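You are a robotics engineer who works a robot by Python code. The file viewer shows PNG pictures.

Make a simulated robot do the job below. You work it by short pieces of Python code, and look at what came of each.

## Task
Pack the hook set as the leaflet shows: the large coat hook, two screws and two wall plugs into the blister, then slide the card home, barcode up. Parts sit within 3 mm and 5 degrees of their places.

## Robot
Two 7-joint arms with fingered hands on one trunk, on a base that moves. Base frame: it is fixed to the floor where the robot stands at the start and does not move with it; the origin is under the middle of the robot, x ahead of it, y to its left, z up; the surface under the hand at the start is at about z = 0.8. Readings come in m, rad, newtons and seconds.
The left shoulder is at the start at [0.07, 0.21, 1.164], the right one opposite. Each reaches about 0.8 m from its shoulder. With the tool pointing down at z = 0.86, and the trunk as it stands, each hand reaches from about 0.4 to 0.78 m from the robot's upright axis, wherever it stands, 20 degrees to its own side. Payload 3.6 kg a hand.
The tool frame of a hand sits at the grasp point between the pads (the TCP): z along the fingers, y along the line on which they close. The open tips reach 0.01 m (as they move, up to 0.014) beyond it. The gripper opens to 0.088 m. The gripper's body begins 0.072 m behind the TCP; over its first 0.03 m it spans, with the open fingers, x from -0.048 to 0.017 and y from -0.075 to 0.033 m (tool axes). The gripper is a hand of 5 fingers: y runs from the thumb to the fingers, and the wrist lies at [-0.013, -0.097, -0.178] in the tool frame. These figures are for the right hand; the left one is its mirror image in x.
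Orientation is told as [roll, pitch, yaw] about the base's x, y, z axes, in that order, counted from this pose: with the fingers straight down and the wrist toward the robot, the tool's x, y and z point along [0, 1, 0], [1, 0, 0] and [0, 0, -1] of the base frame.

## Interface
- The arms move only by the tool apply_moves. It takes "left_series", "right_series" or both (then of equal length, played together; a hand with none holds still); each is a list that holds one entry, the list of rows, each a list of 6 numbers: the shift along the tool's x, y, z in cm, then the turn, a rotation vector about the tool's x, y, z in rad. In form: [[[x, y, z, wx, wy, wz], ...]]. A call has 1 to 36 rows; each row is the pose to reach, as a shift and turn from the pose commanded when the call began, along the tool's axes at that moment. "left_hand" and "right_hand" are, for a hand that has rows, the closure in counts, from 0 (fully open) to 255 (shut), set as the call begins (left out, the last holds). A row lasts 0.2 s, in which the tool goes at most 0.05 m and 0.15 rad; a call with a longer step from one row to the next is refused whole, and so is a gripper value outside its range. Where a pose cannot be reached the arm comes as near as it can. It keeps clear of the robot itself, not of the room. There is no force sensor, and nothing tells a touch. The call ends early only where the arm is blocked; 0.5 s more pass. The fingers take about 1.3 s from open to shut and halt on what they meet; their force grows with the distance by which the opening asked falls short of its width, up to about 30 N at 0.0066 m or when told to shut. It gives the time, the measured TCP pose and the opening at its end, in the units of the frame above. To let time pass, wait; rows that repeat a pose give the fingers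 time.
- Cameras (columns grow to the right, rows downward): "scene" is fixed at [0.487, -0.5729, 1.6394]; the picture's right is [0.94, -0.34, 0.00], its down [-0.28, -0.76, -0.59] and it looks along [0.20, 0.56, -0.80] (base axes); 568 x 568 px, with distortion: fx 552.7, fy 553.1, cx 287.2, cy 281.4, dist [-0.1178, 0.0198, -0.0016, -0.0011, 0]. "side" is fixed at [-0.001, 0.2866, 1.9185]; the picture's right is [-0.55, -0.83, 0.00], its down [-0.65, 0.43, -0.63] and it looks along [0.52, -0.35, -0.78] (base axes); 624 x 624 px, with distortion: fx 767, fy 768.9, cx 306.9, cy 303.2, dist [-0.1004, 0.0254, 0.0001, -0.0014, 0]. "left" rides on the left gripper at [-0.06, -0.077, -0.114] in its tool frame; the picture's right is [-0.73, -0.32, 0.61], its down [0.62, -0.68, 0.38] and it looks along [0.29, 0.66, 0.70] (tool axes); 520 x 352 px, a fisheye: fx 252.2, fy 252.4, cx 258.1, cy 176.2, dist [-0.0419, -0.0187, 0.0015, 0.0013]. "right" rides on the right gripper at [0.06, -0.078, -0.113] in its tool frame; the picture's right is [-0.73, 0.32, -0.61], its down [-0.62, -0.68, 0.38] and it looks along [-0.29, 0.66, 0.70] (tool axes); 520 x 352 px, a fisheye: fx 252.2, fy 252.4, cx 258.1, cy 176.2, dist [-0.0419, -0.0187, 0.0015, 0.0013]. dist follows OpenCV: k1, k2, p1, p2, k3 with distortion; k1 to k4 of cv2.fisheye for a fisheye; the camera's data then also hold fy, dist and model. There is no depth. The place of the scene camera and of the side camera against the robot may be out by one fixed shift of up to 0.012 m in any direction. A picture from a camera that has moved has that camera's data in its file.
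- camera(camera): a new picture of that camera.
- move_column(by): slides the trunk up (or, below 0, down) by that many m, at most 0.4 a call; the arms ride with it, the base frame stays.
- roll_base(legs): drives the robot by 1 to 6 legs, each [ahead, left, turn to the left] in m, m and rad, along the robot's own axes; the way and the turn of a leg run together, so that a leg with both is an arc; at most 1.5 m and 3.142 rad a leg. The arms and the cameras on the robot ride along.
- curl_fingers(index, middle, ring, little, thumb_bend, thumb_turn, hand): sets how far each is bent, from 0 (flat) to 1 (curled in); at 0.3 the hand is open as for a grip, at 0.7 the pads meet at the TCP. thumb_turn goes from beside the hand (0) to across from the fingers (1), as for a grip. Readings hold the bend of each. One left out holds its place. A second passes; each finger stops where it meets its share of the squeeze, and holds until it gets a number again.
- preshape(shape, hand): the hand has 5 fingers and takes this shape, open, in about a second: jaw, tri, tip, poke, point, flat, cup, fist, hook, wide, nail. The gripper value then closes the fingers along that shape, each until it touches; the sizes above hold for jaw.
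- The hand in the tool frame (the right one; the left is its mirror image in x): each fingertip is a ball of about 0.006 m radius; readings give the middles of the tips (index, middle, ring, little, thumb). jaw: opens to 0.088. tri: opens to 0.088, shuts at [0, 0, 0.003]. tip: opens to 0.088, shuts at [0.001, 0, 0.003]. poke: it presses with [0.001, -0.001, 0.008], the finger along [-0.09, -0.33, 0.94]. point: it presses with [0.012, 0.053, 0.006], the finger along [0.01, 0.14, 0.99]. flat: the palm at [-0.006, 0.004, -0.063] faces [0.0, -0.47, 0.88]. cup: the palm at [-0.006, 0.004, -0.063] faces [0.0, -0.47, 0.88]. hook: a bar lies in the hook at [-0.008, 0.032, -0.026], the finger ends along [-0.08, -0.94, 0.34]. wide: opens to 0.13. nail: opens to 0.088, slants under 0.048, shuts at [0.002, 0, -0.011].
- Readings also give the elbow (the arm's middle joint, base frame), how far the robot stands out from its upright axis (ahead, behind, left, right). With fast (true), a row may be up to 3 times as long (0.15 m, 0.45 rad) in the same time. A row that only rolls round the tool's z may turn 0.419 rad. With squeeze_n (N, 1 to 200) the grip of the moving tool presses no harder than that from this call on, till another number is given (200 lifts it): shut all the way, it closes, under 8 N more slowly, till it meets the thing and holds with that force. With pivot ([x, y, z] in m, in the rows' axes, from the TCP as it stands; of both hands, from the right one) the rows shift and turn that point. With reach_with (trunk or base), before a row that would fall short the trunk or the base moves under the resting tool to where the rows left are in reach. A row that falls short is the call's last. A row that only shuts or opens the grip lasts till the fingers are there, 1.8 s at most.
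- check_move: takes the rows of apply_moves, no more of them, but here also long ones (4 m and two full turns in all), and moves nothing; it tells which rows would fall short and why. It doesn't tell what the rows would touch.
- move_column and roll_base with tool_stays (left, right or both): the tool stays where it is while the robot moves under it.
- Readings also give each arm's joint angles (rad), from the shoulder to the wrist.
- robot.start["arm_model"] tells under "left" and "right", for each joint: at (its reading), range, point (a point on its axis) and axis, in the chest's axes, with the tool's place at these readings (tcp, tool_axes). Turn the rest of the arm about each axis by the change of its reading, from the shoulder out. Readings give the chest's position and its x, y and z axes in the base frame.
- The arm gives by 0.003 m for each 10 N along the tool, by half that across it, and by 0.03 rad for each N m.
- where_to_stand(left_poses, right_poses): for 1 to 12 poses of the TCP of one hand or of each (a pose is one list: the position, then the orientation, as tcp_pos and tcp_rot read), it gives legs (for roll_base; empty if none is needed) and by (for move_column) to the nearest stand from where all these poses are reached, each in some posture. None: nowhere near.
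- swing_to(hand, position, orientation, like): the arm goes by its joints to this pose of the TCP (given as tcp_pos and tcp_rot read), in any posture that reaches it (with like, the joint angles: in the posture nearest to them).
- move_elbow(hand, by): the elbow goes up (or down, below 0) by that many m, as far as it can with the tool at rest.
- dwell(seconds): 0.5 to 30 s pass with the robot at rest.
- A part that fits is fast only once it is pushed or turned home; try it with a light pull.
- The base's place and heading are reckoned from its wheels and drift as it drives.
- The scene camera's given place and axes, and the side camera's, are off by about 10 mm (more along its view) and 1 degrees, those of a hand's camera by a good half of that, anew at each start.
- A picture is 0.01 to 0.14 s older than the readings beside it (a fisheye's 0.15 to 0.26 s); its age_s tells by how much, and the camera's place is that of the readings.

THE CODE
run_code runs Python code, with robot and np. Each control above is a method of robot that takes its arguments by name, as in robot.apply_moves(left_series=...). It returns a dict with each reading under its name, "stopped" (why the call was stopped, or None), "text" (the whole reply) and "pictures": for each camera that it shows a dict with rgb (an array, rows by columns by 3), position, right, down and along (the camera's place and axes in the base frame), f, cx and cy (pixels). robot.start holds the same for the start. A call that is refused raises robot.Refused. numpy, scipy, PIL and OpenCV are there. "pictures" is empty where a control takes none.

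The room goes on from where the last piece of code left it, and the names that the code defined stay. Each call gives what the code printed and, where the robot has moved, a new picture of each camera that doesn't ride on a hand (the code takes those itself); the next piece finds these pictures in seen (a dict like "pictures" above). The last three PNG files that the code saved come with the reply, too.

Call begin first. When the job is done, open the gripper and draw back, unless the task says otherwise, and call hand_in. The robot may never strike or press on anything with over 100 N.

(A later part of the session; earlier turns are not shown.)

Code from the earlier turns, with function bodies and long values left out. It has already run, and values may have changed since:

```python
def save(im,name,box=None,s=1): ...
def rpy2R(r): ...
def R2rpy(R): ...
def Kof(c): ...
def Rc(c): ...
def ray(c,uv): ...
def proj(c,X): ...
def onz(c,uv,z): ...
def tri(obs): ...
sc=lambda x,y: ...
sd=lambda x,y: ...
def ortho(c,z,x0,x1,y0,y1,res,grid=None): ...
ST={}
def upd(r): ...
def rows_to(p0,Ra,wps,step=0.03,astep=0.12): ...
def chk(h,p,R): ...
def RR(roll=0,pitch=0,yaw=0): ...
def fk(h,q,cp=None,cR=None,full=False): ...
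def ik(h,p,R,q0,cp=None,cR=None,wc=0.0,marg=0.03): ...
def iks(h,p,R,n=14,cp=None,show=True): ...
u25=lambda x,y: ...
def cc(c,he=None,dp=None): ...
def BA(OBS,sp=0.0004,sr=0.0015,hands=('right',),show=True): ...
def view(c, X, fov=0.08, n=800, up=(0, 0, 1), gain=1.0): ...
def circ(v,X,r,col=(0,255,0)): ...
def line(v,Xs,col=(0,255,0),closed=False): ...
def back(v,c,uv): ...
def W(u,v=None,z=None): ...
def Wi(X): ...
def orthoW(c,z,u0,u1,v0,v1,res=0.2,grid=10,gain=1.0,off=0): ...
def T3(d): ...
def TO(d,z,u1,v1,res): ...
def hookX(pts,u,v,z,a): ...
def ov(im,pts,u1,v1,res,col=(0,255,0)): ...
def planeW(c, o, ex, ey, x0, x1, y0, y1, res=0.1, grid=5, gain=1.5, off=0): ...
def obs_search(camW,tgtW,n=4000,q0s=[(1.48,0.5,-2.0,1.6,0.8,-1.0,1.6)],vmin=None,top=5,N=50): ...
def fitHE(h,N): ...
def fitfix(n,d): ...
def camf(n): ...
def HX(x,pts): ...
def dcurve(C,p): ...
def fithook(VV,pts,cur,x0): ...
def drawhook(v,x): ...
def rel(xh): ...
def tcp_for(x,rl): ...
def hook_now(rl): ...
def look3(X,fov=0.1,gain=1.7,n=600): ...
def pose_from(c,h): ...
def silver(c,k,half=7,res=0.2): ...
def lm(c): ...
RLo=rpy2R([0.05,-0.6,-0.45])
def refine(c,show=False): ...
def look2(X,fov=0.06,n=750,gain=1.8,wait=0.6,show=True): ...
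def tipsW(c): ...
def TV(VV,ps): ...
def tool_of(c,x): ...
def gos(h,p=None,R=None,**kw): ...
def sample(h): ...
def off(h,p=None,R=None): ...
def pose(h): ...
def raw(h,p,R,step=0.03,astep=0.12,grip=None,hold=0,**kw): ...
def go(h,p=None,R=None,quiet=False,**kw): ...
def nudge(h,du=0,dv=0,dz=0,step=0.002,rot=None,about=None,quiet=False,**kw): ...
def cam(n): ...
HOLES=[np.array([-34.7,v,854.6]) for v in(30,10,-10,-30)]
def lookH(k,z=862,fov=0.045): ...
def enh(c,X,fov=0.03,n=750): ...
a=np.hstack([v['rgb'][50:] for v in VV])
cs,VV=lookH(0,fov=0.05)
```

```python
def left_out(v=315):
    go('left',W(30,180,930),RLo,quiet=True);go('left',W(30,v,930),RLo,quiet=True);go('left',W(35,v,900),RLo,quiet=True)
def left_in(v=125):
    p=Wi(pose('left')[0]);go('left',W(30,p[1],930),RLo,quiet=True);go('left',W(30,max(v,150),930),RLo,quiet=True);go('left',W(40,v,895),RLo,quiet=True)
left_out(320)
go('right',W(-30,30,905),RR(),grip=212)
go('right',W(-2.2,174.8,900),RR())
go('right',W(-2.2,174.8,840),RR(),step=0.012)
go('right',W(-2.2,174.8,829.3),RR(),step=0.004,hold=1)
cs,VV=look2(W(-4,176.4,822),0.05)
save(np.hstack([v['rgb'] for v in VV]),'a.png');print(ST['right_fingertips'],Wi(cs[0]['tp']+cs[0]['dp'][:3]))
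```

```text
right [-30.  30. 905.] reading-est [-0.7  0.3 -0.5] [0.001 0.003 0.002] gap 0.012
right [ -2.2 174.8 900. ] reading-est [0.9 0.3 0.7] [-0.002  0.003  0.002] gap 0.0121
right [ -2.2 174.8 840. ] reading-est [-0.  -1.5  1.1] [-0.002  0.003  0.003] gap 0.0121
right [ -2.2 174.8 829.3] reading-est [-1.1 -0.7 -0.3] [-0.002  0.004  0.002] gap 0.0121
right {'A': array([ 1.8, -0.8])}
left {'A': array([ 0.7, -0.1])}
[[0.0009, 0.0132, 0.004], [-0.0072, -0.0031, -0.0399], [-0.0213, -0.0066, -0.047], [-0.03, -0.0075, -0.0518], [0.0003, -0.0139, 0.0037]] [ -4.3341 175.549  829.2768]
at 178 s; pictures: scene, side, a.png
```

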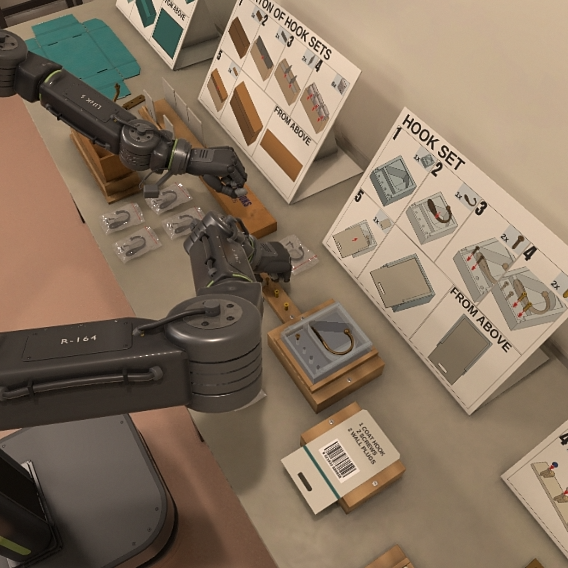

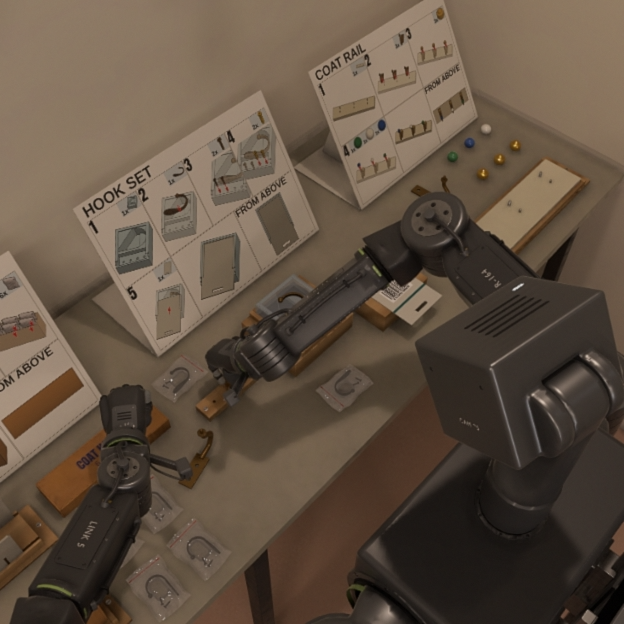

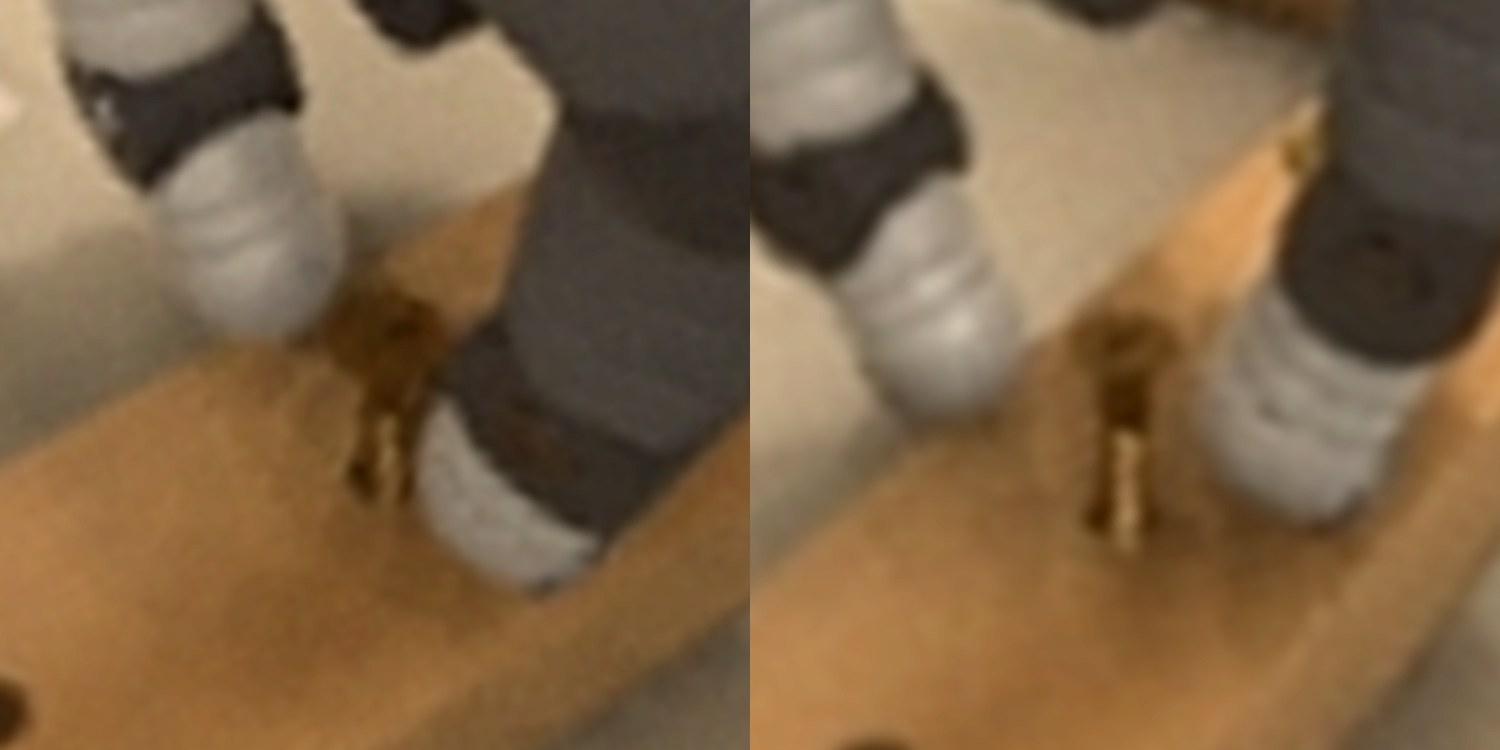

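```python
nudge('right',0,-1.0,0.5)
go('right',grip=255,hold=10,squeeze_n=3)
cs,V1=look2(W(-4,176.4,822),0.05)
nudge('right',0,0,18,step=0.003)
cs,VV=look2(W(-4,176.4,832),0.05);print(ST['right_fingertips'])
save(np.vstack([np.hstack([v['rgb'][100:600] for v in V1]),np.hstack([v['rgb'] for v in VV])]),'a.png')
```

```text
right [ -2.3 173.7 829.6] reading-est [-0.5 -0.5 -1.9] gap 0.0121
right [ -2.3 173.7 829.6] reading-est [-0.6 -1.8 -1.5] [-0.     0.003  0.002] gap 0.0
right {'A': array([2.1, 0.8])}
left {'A': array([0.7, 0.4])}
right [ -2.4 173.6 847.5] reading-est [-1.   0.1 -1.2] gap 0.0
right {'A': array([ 2.1, -0.9])}
left {'A': array([ 0.7, -0.1])}
[[0.0022, 0.0006, 0.003], [-0.0067, -0.0036, -0.0441], [-0.0207, -0.0052, -0.0507], [-0.0307, -0.006, -0.0557], [0.0006, -0.0056, 0.0017]]
at 184 s; pictures: scene, side, a.png
```

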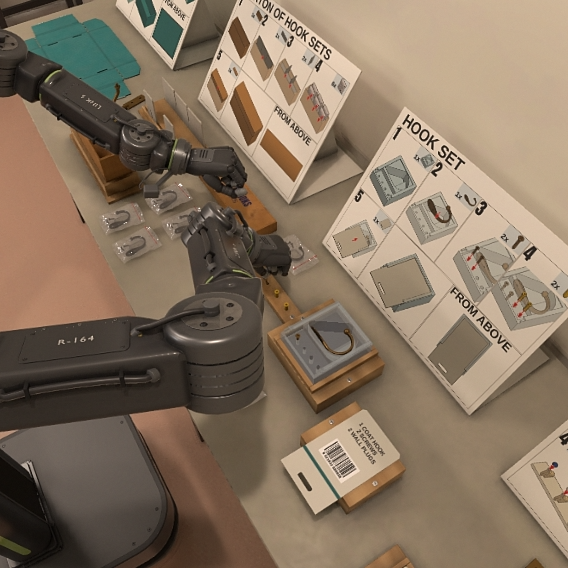

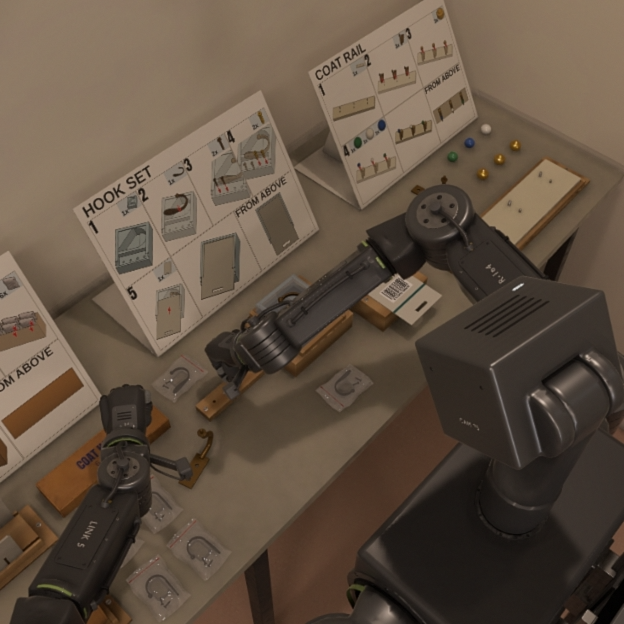

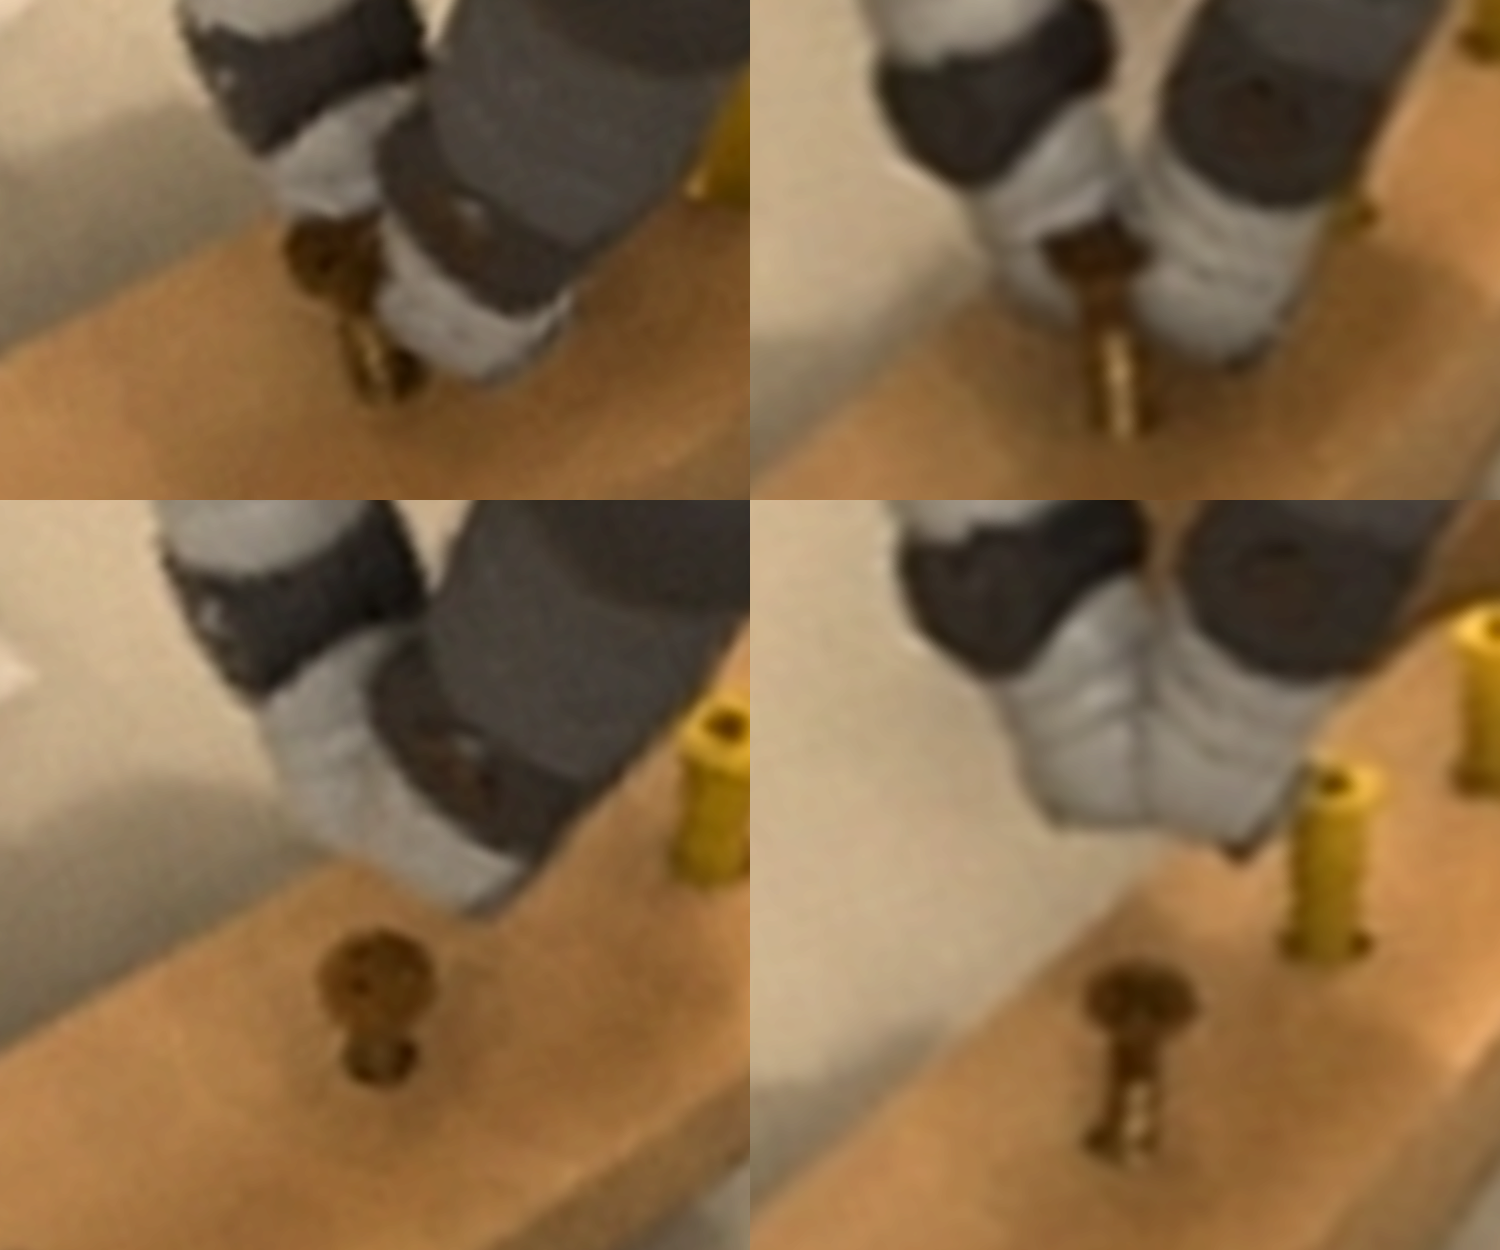

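```python
for n,ps in[('head',[(377,478),(390,497)]),('hole',[(379,556),(373,641)])]:
    x,e=TV(VV,ps);print(n,np.round(x,1),e,np.round(tool_of(cs[0],x),1))
go('right',grip=212,hold=4)
cs,VV=look2(W(-4,176.4,832),0.05);print(ST['right_fingertips'],Wi(cs[0]['tp']+cs[0]['dp'][:3]))
save(np.hstack([v['rgb'] for v in VV]),'a.png')
```

```text
head [ -5.9 177.7 823.7] 0.1 [ 3.1 -1.1 23.8]
hole [ -3.4 175.5 809.9] 0.0 [ 1.   1.4 37.6]
right [ -2.4 173.6 847.5] reading-est [-0.9  0.2 -0.9] [-0.001  0.003  0.001] gap 0.0135
right {'A': array([ 2., -1.])}
left {'A': array([ 0.7, -0.2])}
[[-0.0001, 0.0127, 0.0029], [-0.0071, -0.0027, -0.0391], [-0.0208, -0.006, -0.0465], [-0.0309, -0.0071, -0.0529], [0.0002, -0.0142, 0.0032]] [ -4.7119 174.6337 847.4577]
at 187 s; pictures: scene, side, a.png
```

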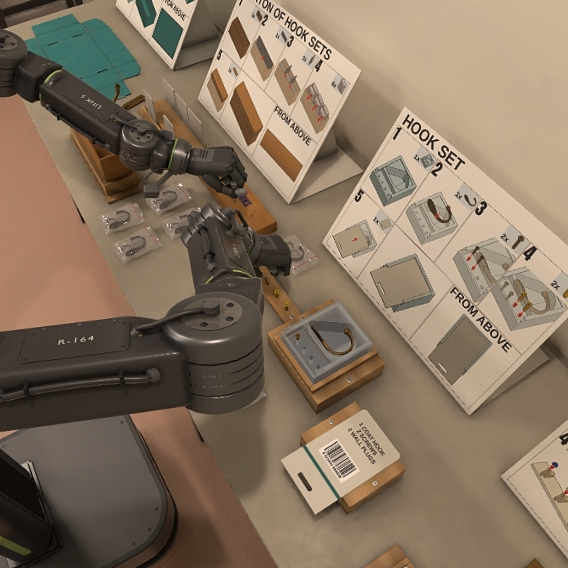

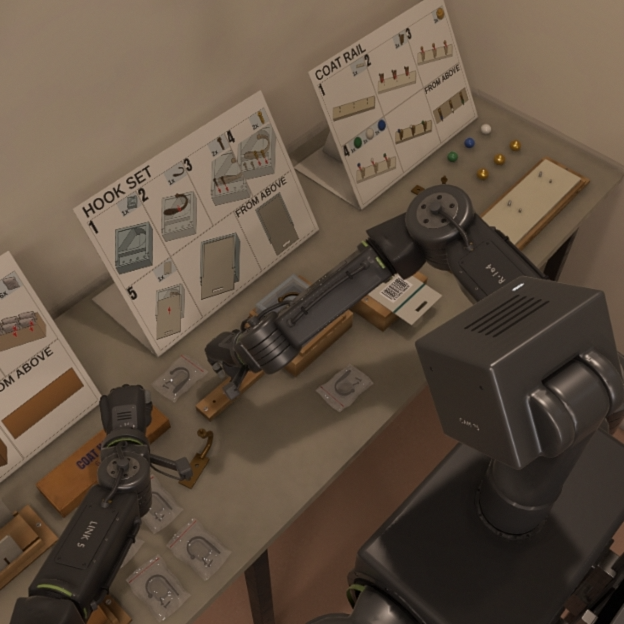

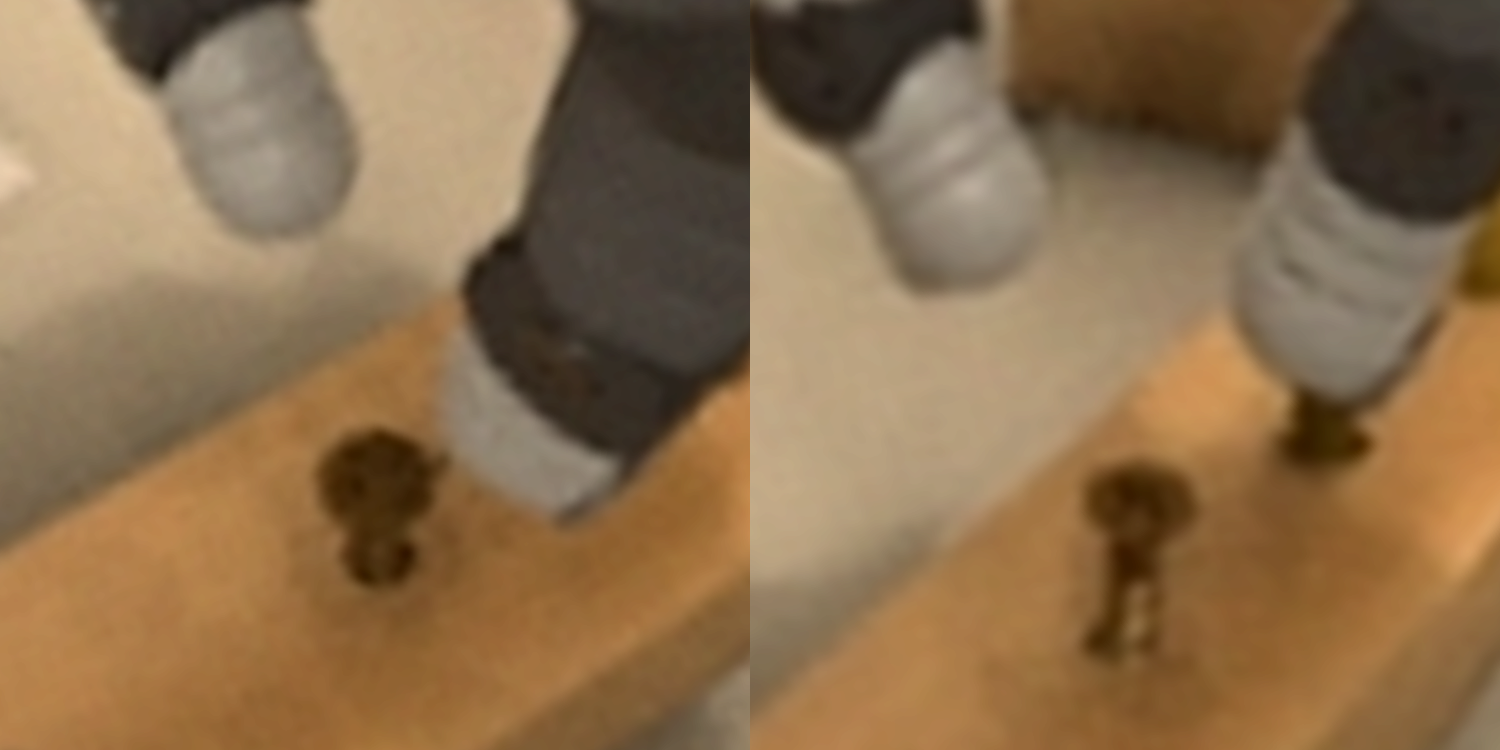

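```python
nudge('right',0,0,15,step=0.008)
upd(robot.preshape(shape='tri',hand='right'))
go('right',grip=212,hold=4,squeeze_n=12)
go('right',W(-3.5,174.9,840),RR(),step=0.008)
go('right',W(-3.5,174.9,828.5),RR(),step=0.004,hold=1)
cs,V1=look2(W(-4,176.4,822),0.05);print(ST['right_fingertips'],Wi(cs[0]['tp']+cs[0]['dp'][:3]))
go('right',grip=230,hold=4,squeeze_n=3)
cs,VV=look2(W(-4,176.4,822),0.05);print(ST['right_fingertips'])
save(np.vstack([np.hstack([v['rgb'][100:700] for v in V1]),np.hstack([v['rgb'][100:700] for v in VV])]),'a.png')
```

```text
right [ -2.5 173.7 862.5] reading-est [-0.8 -0.   0. ] gap 0.0135
right [ -2.5 173.7 862.5] reading-est [-0.6 -0.2  0.1] [-0.     0.002  0.001] gap 0.0127
right [ -3.5 174.9 840. ] reading-est [-1.5  0.4  1.3] [-0.001  0.003  0.003] gap 0.0127
right [ -3.5 174.9 828.5] reading-est [-0.7 -0.4  0.6] [-0.001  0.003  0.002] gap 0.0127
right {'A': array([ 1.9, -0.7])}
left {'A': array([ 0.7, -0.1])}
[[0.0076, 0.0138, 0.0045], [-0.0068, 0.0139, 0.0042], [-0.0214, -0.0066, -0.0458], [-0.0301, -0.007, -0.0527], [0.0003, -0.0137, 0.0029]] [ -5.6866 175.5811 828.53  ]
right [ -3.5 174.9 828.5] reading-est [-0.9 -0.2  0.5] [-0.001  0.003  0.002] gap 0.0073
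right {'A': array([ 1.9, -0.8])}
left {'A': array([ 0.7, -0.1])}
[[0.0066, 0.0099, 0.0039], [-0.0074, 0.01, 0.004], [-0.021, -0.0059, -0.0454], [-0.0301, -0.007, -0.0527], [-0.0001, -0.0118, 0.0024]]
at 196 s; pictures: scene, side, a.png
```

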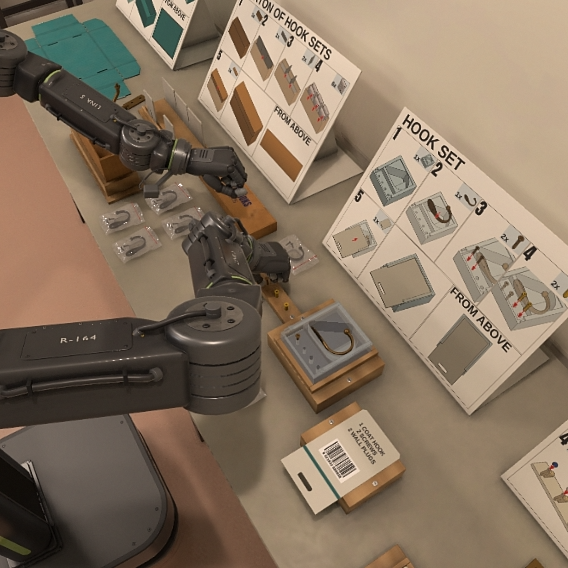

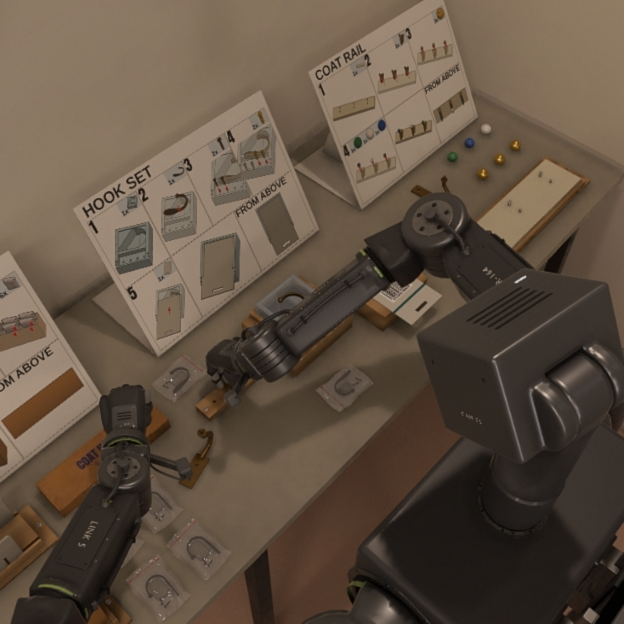

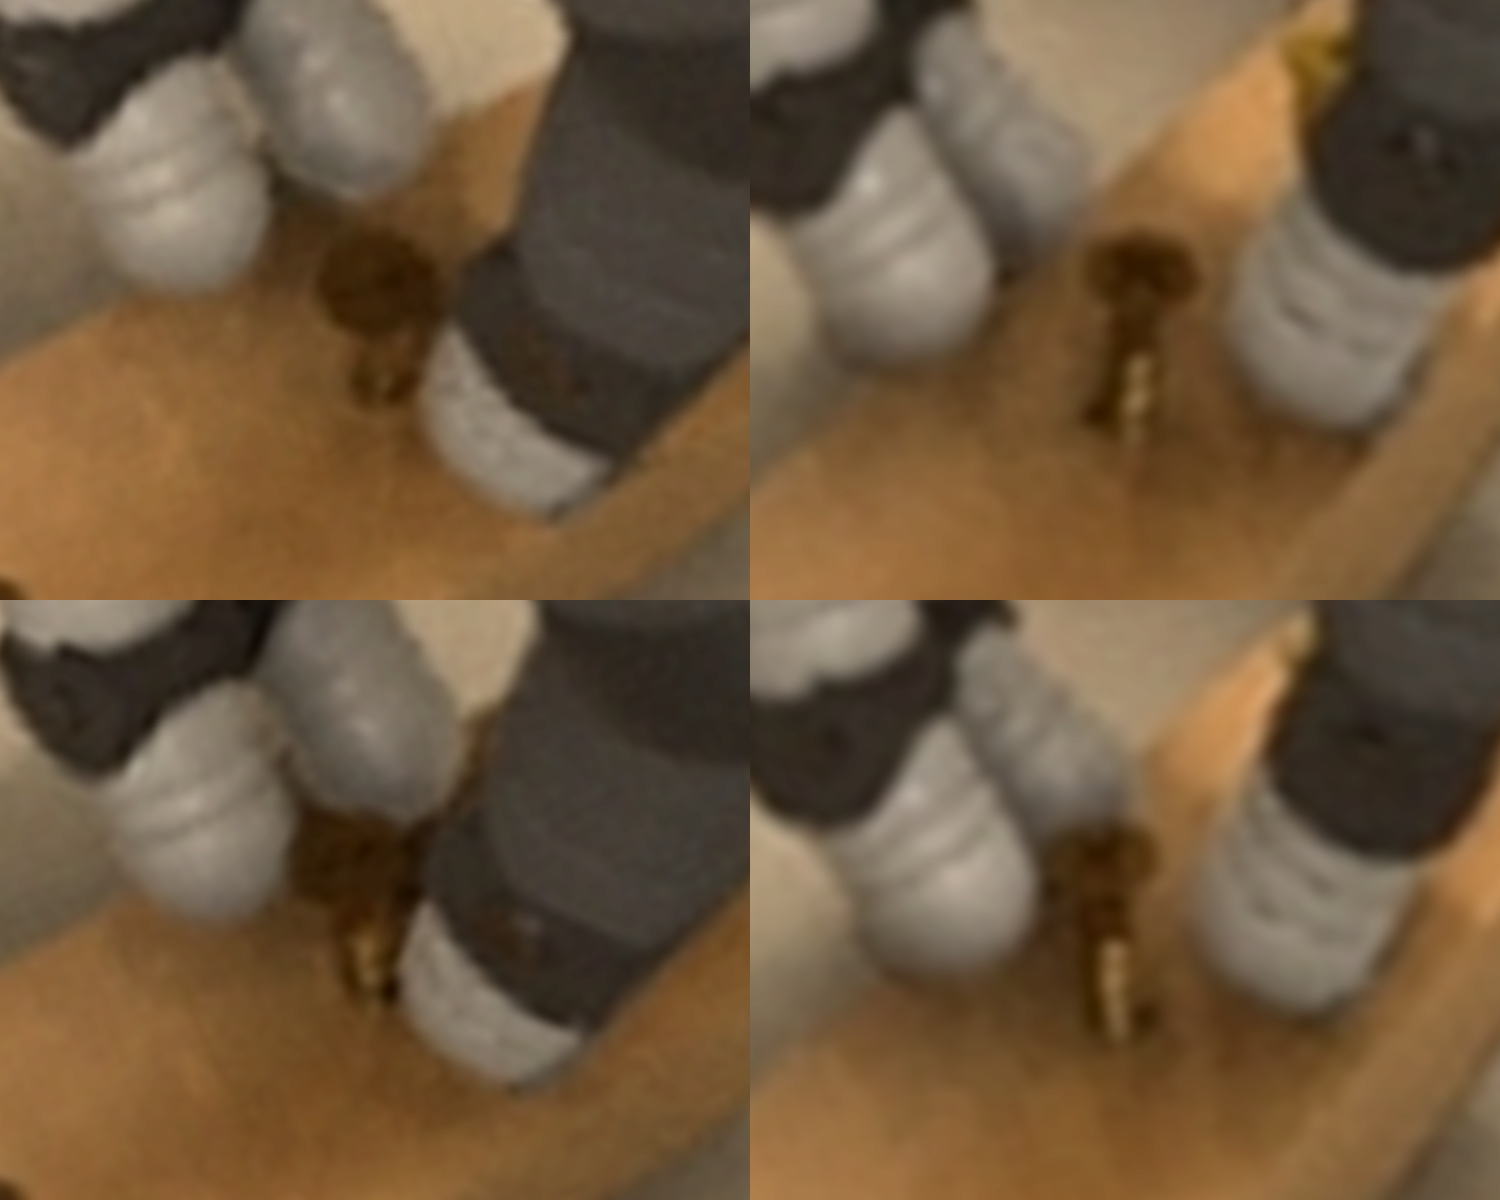

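```python
go('right',grip=245,hold=5,squeeze_n=3)
cs,VV=look2(W(-4,176.4,822),0.05);print(ST['right_fingertips'])
save(np.hstack([v['rgb'][100:700] for v in VV]),'a.png')
```

```text
right [ -3.6 174.9 828.6] reading-est [-0.9 -0.2  0.5] [-0.001  0.003  0.002] gap 0.004
right {'A': array([ 1.9, -0.7])}
left {'A': array([ 0.7, -0.1])}
[[0.0067, 0.0059, 0.0033], [-0.0071, 0.0069, 0.0015], [-0.0206, -0.0062, -0.0492], [-0.0302, -0.0072, -0.0548], [0.0006, -0.0045, 0.0021]]
at 198 s; pictures: scene, side, a.png
```

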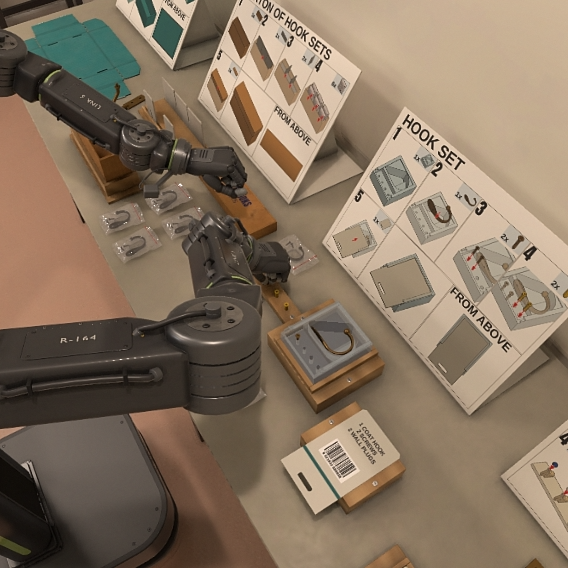

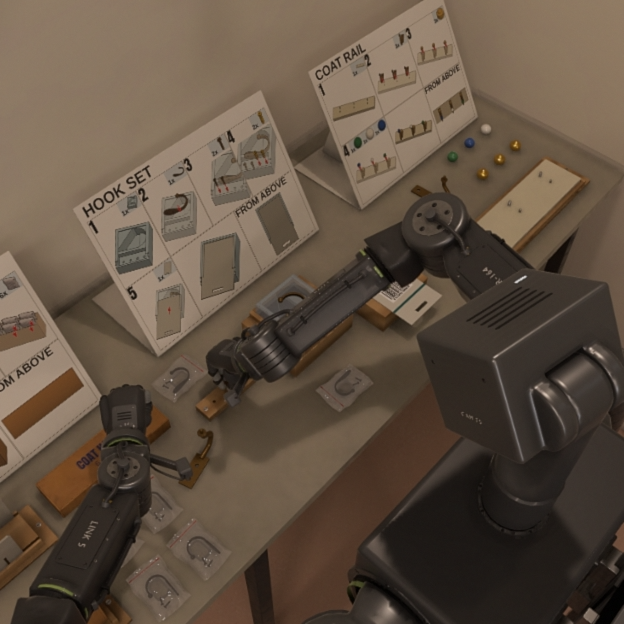

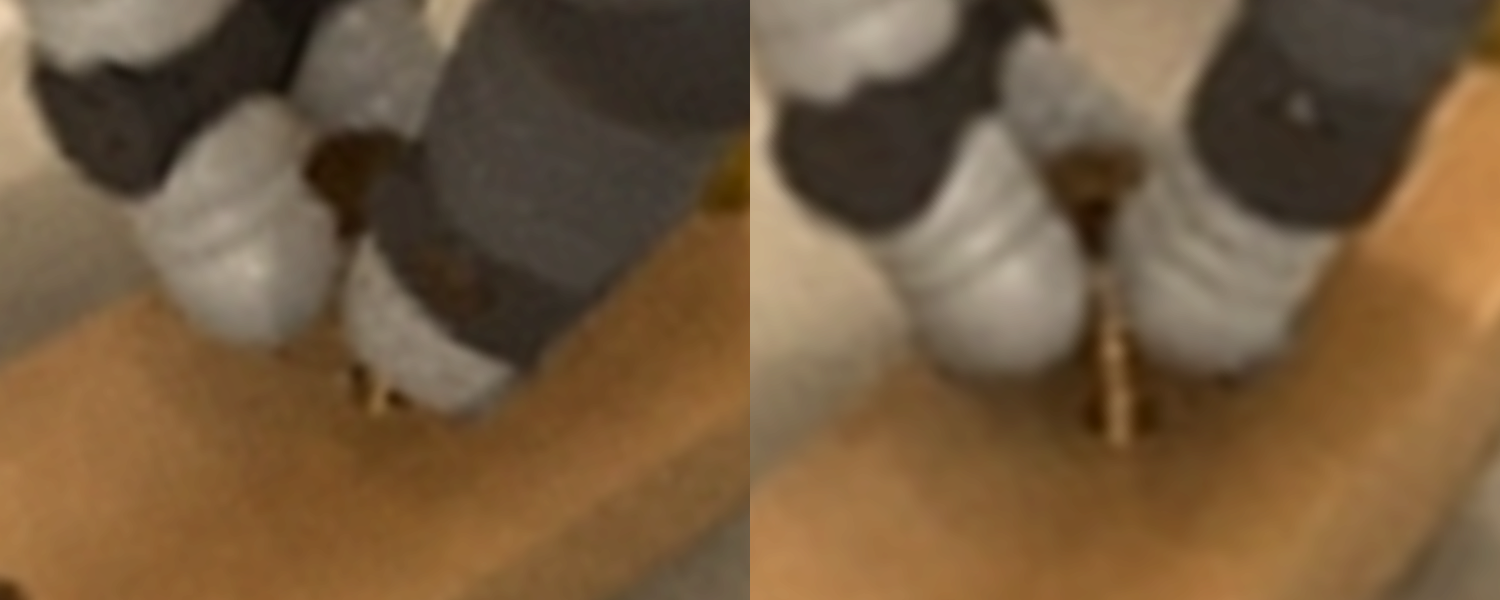

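```python
nudge('right',-1.0,0,0)
nudge('right',0,0,18,step=0.003)
cs,VV=look2(W(-4,176.4,832),0.05);print(ST['right_fingertips'])
save(np.hstack([v['rgb'] for v in VV]),'a.png')
```

```text
right [ -4.6 174.9 828.6] reading-est [ 0.1 -0.2  0.5] gap 0.0024
right [ -4.6 174.9 846.6] reading-est [-0.5 -0.5 -0.8] gap 0.0026
right {'A': array([ 1.7, -0.4])}
left {'A': array([ 0.8, -0.1])}
[[0.0074, 0.0071, 0.0027], [-0.0069, 0.0077, 0.0031], [-0.021, -0.0056, -0.049], [-0.0314, -0.0067, -0.0538], [0.0001, -0.0068, 0.0025]]
at 201 s; pictures: scene, side, a.png
```

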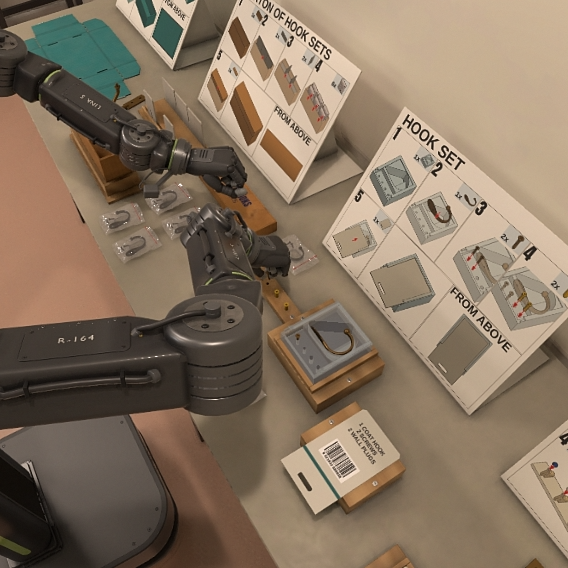

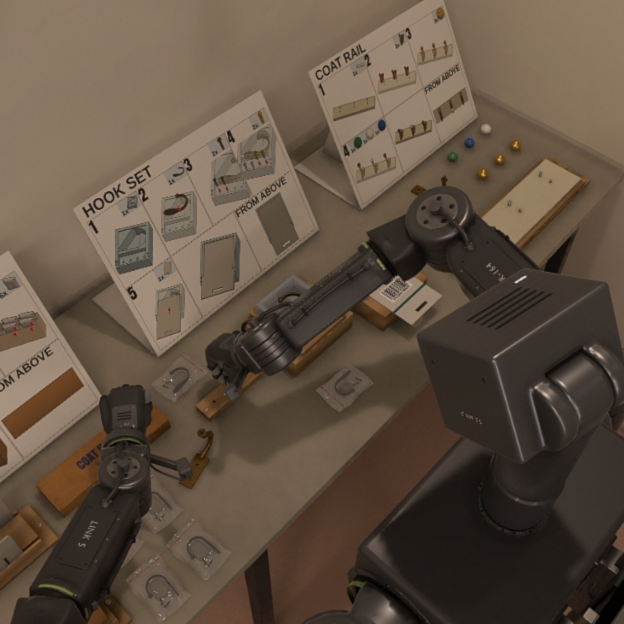

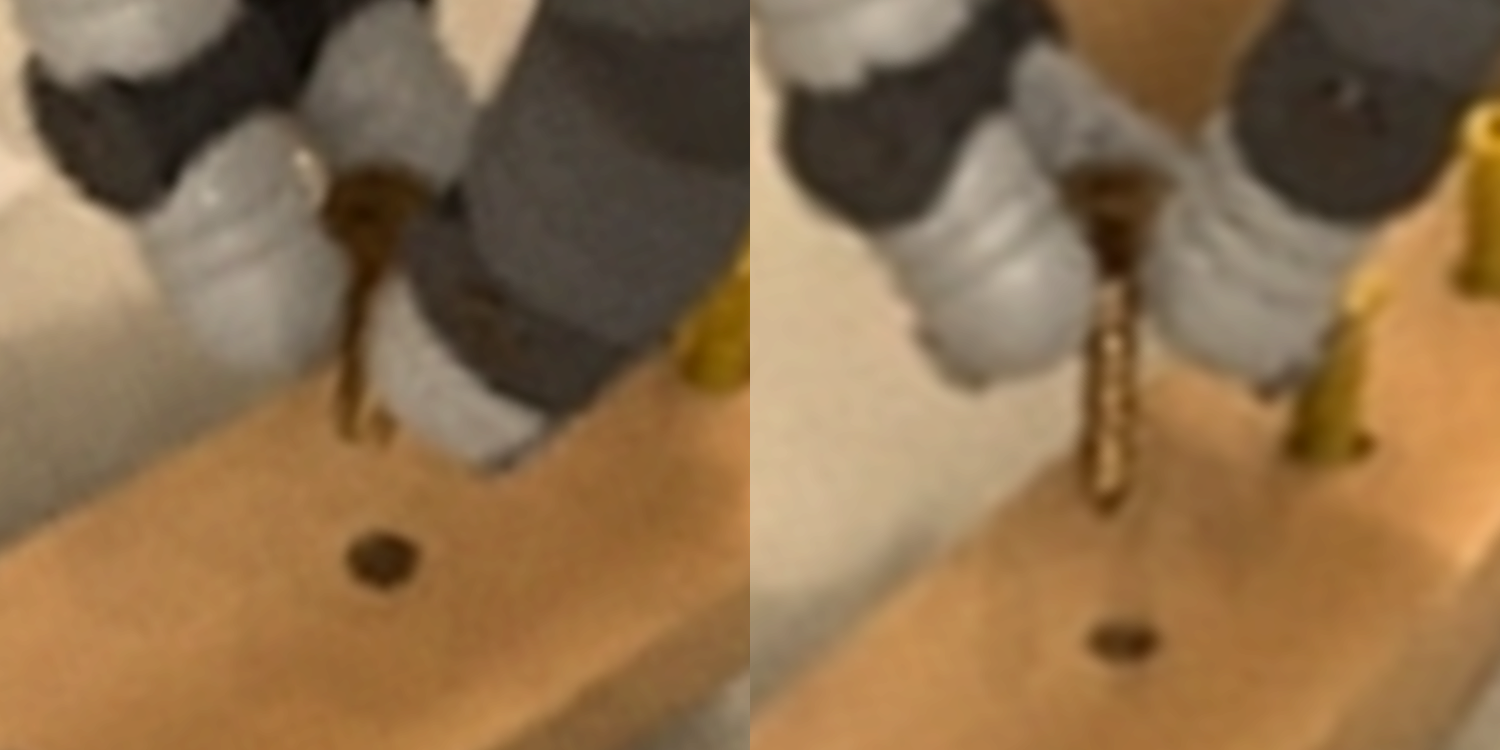

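```python
for n,ps in[('head',[(377,205),(367,188)]),('hole',[(383,559),(374,641)]),('tip',[(364,445),(355,515)])]:
    x,e=TV(VV,ps);print(n,np.round(x,1),e,np.round(tool_of(cs[0],x),1))
ttip=tool_of(cs[0],x)
go('right',W(-4,175,903),RR(),step=0.008)
go('right',W(-36,10,903),RR(),step=0.012)
left_in(115)
pt=W(-34.7,10,866)-RR()@ttip/1000
go('right',pt,RR(),step=0.004)
cs,VV=lookH(1,866,0.05)
```

```text
head [ -1.9 174.3 844.7] 4.7 [-0.9  4.6  1.8]
hole [ -3.3 175.1 809.7] 0.7 [-0.1  3.3 36.9]
tip [ -0.9 174.5 819.4] 6.5 [-0.7  5.7 27.1]
right [ -4. 175. 903.] reading-est [ 1.4 -0.5  0.7] [-0.001  0.003  0.002] gap 0.0027
right [-36.  10. 903.] reading-est [-0.7  0.4 -0.6] [0.001 0.004 0.002] gap 0.003
right [-40.4  10.7 893.1] reading-est [-0.5 -0.5 -0.3] [0.001 0.004 0.002] gap 0.0025
[array([375., 478.]), array([374., 523.])] 0.0035
at 213 s; pictures: scene, side, a.png
```

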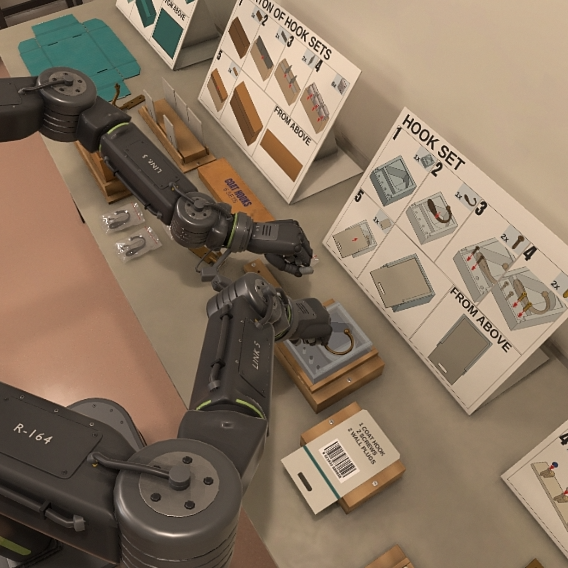

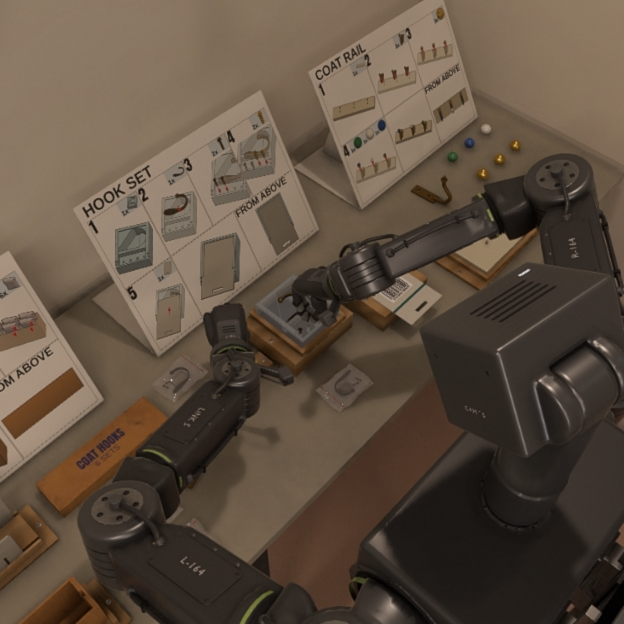

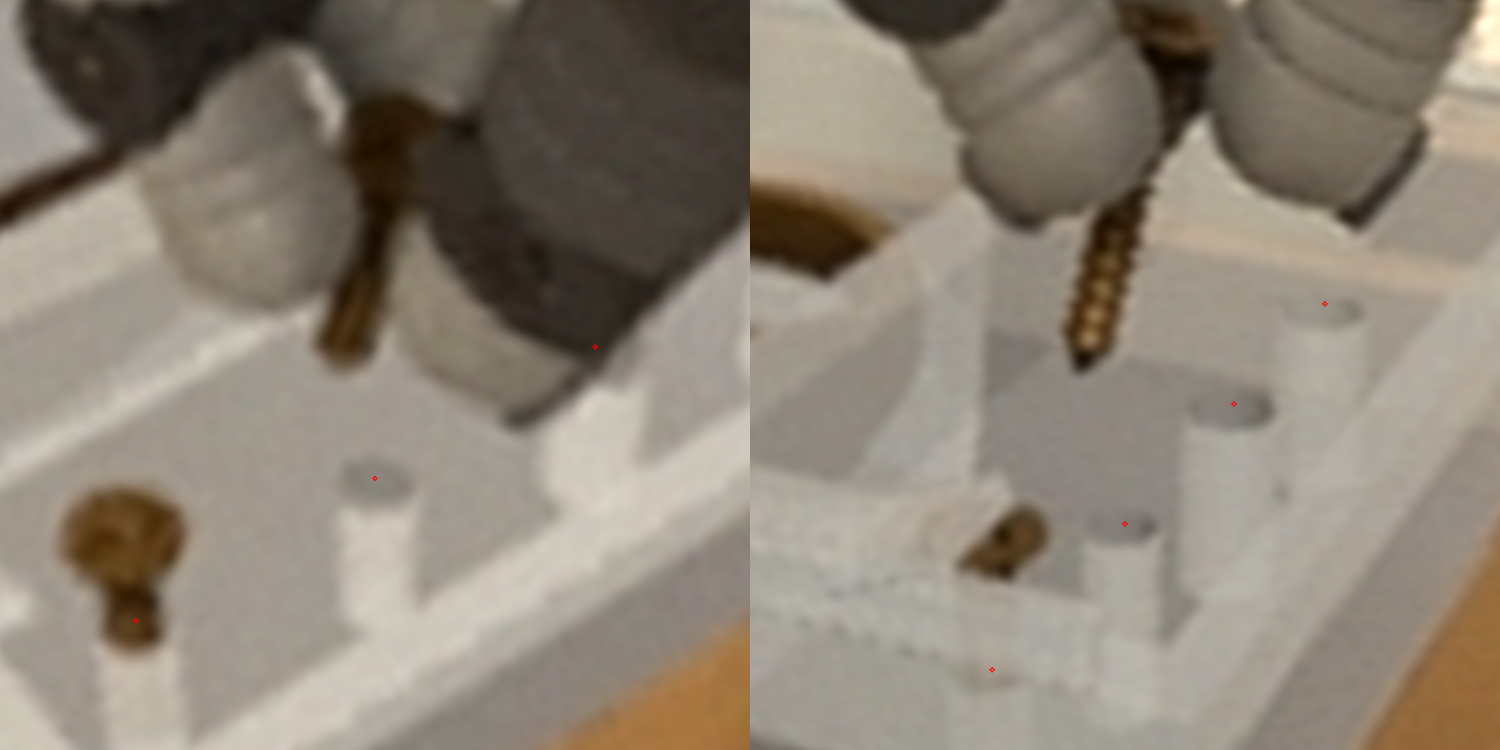

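```python
xh_,e=TV(VV,[(396,131),(431,29)]);print('head',xh_,e)
x,e=TV(VV,[(338,366),(334,371)]);print('tip',x,e,tool_of(cs[0],x))
ax=(x-xh_)/np.linalg.norm(x-xh_);print(ax,np.linalg.norm(x-xh_))
rot=np.cross(ax,[0,0,-1]);rot*=0.8;print(rot)
d=HOLES[1]+[0,0,4]-x;print(d)
nudge('right',d[0],d[1],0,rot=rot,about=x,astep=0.05,step=0.003)
nudge('right',0,0,d[2],step=0.003)
cs,VV=lookH(1,866,0.05)
```

```text
head [-37.9069  10.2086 890.957 ] 10.6
tip [-32.7294  11.728  866.5   ] 2.7 [ 0.5223  9.5332 26.6193]
[ 0.2067  0.0607 -0.9765] 25.045159409050505
[-0.0485  0.1654  0.    ]
[-1.9706 -1.728  -7.9   ]
right [-37.8  10.3 894.1] reading-est [0.5 0.5 0.4] gap 0.0031
right [-37.8  10.4 886.2] reading-est [0.2 0.2 0.2] gap 0.0026
[array([374., 468.]), array([375., 523.])] 0.0025
at 216 s; pictures: scene, side, a.png
```

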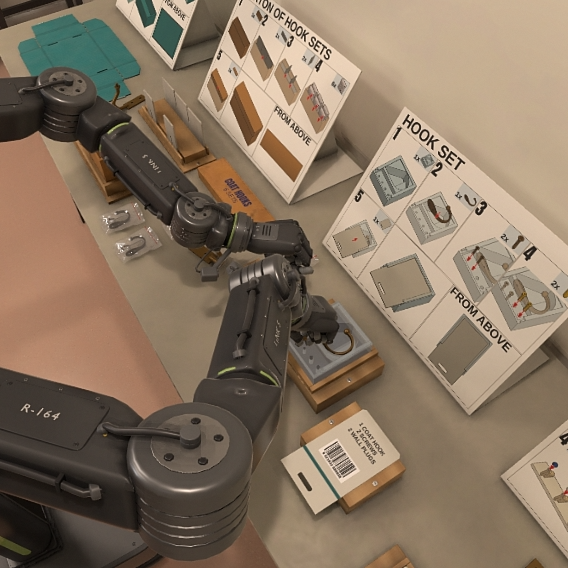

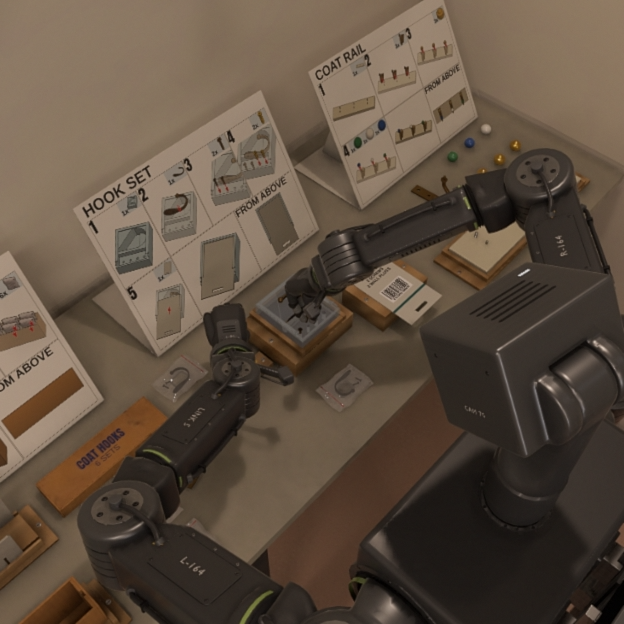

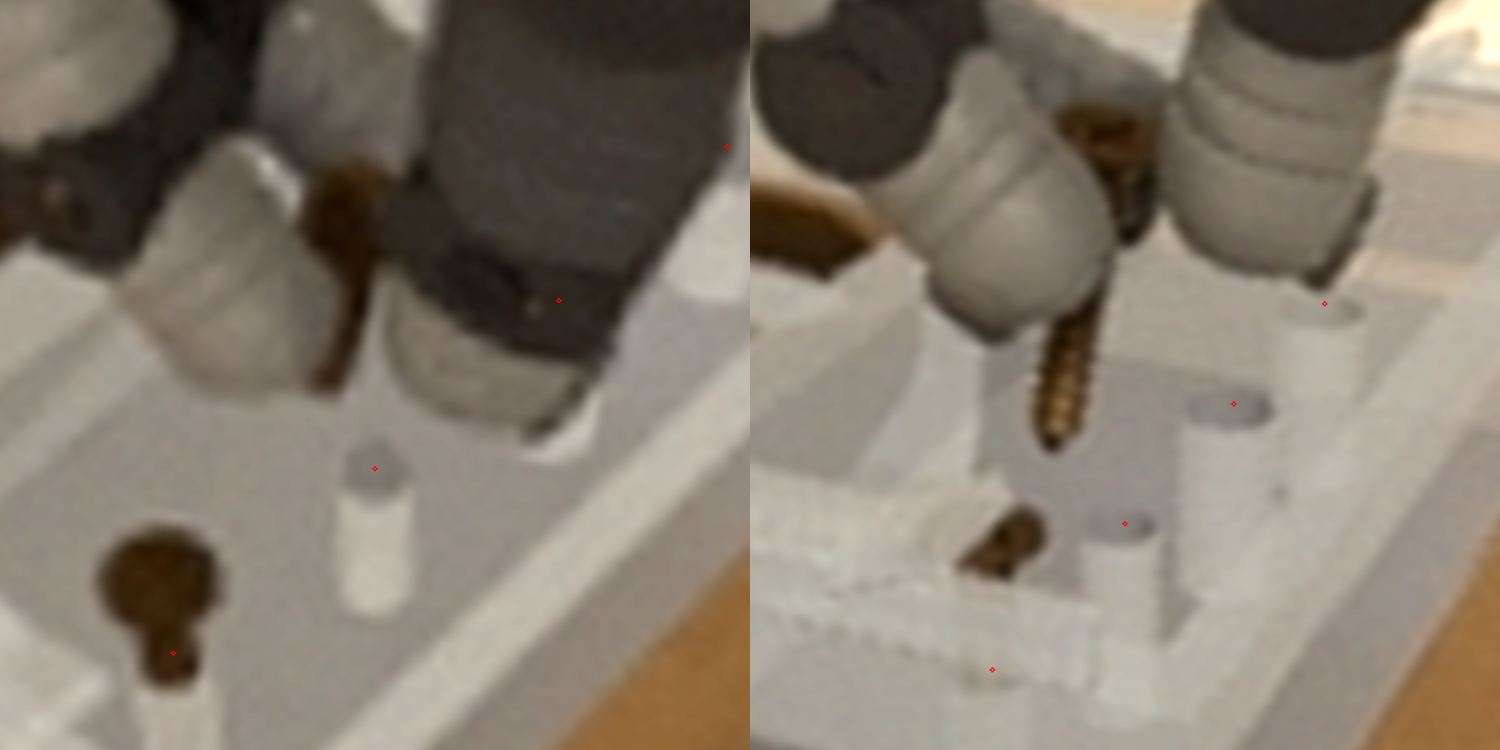

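```python
xh_,e=TV(VV,[(350,200),(365,128)]);print('head',xh_,e)
x,e=TV(VV,[(318,382),(305,449)]);print('tip',x,e,tool_of(cs[0],x))
print((x-xh_)/np.linalg.norm(x-xh_))
d=HOLES[1]+[-0.3,0,1.0]-x;print(d)
nudge('right',d[0],d[1],d[2],step=0.004)
cs,VV=look2(W(-34.7,10,864),0.05,wait=0,show=False)
print([np.round(proj(v,W(HOLES[1]))[0]) for v in VV],ST['right_fingertips'])
save(np.hstack([v['rgb'] for v in VV]),'a.png')
```

```text
head [-33.7491  10.5327 883.6727] 7.6
tip [-29.0168   9.4291 858.9298] 2.2 [-0.3133 12.9987 25.5158]
[ 0.1877 -0.0438 -0.9813]
[-5.9832  0.5709 -3.3298]
right [-43.8  10.9 882.8] reading-est [ 0.3 -0.3 -1. ] gap 0.0025
[array([374., 455.]), array([375., 497.])] [[0.0071, 0.007, 0.003], [-0.0069, 0.0077, 0.0031], [-0.0207, -0.0051, -0.0473], [-0.0312, -0.007, -0.0535], [-0.0003, -0.0068, 0.0018]]
at 217 s; pictures: scene, side, a.png
```

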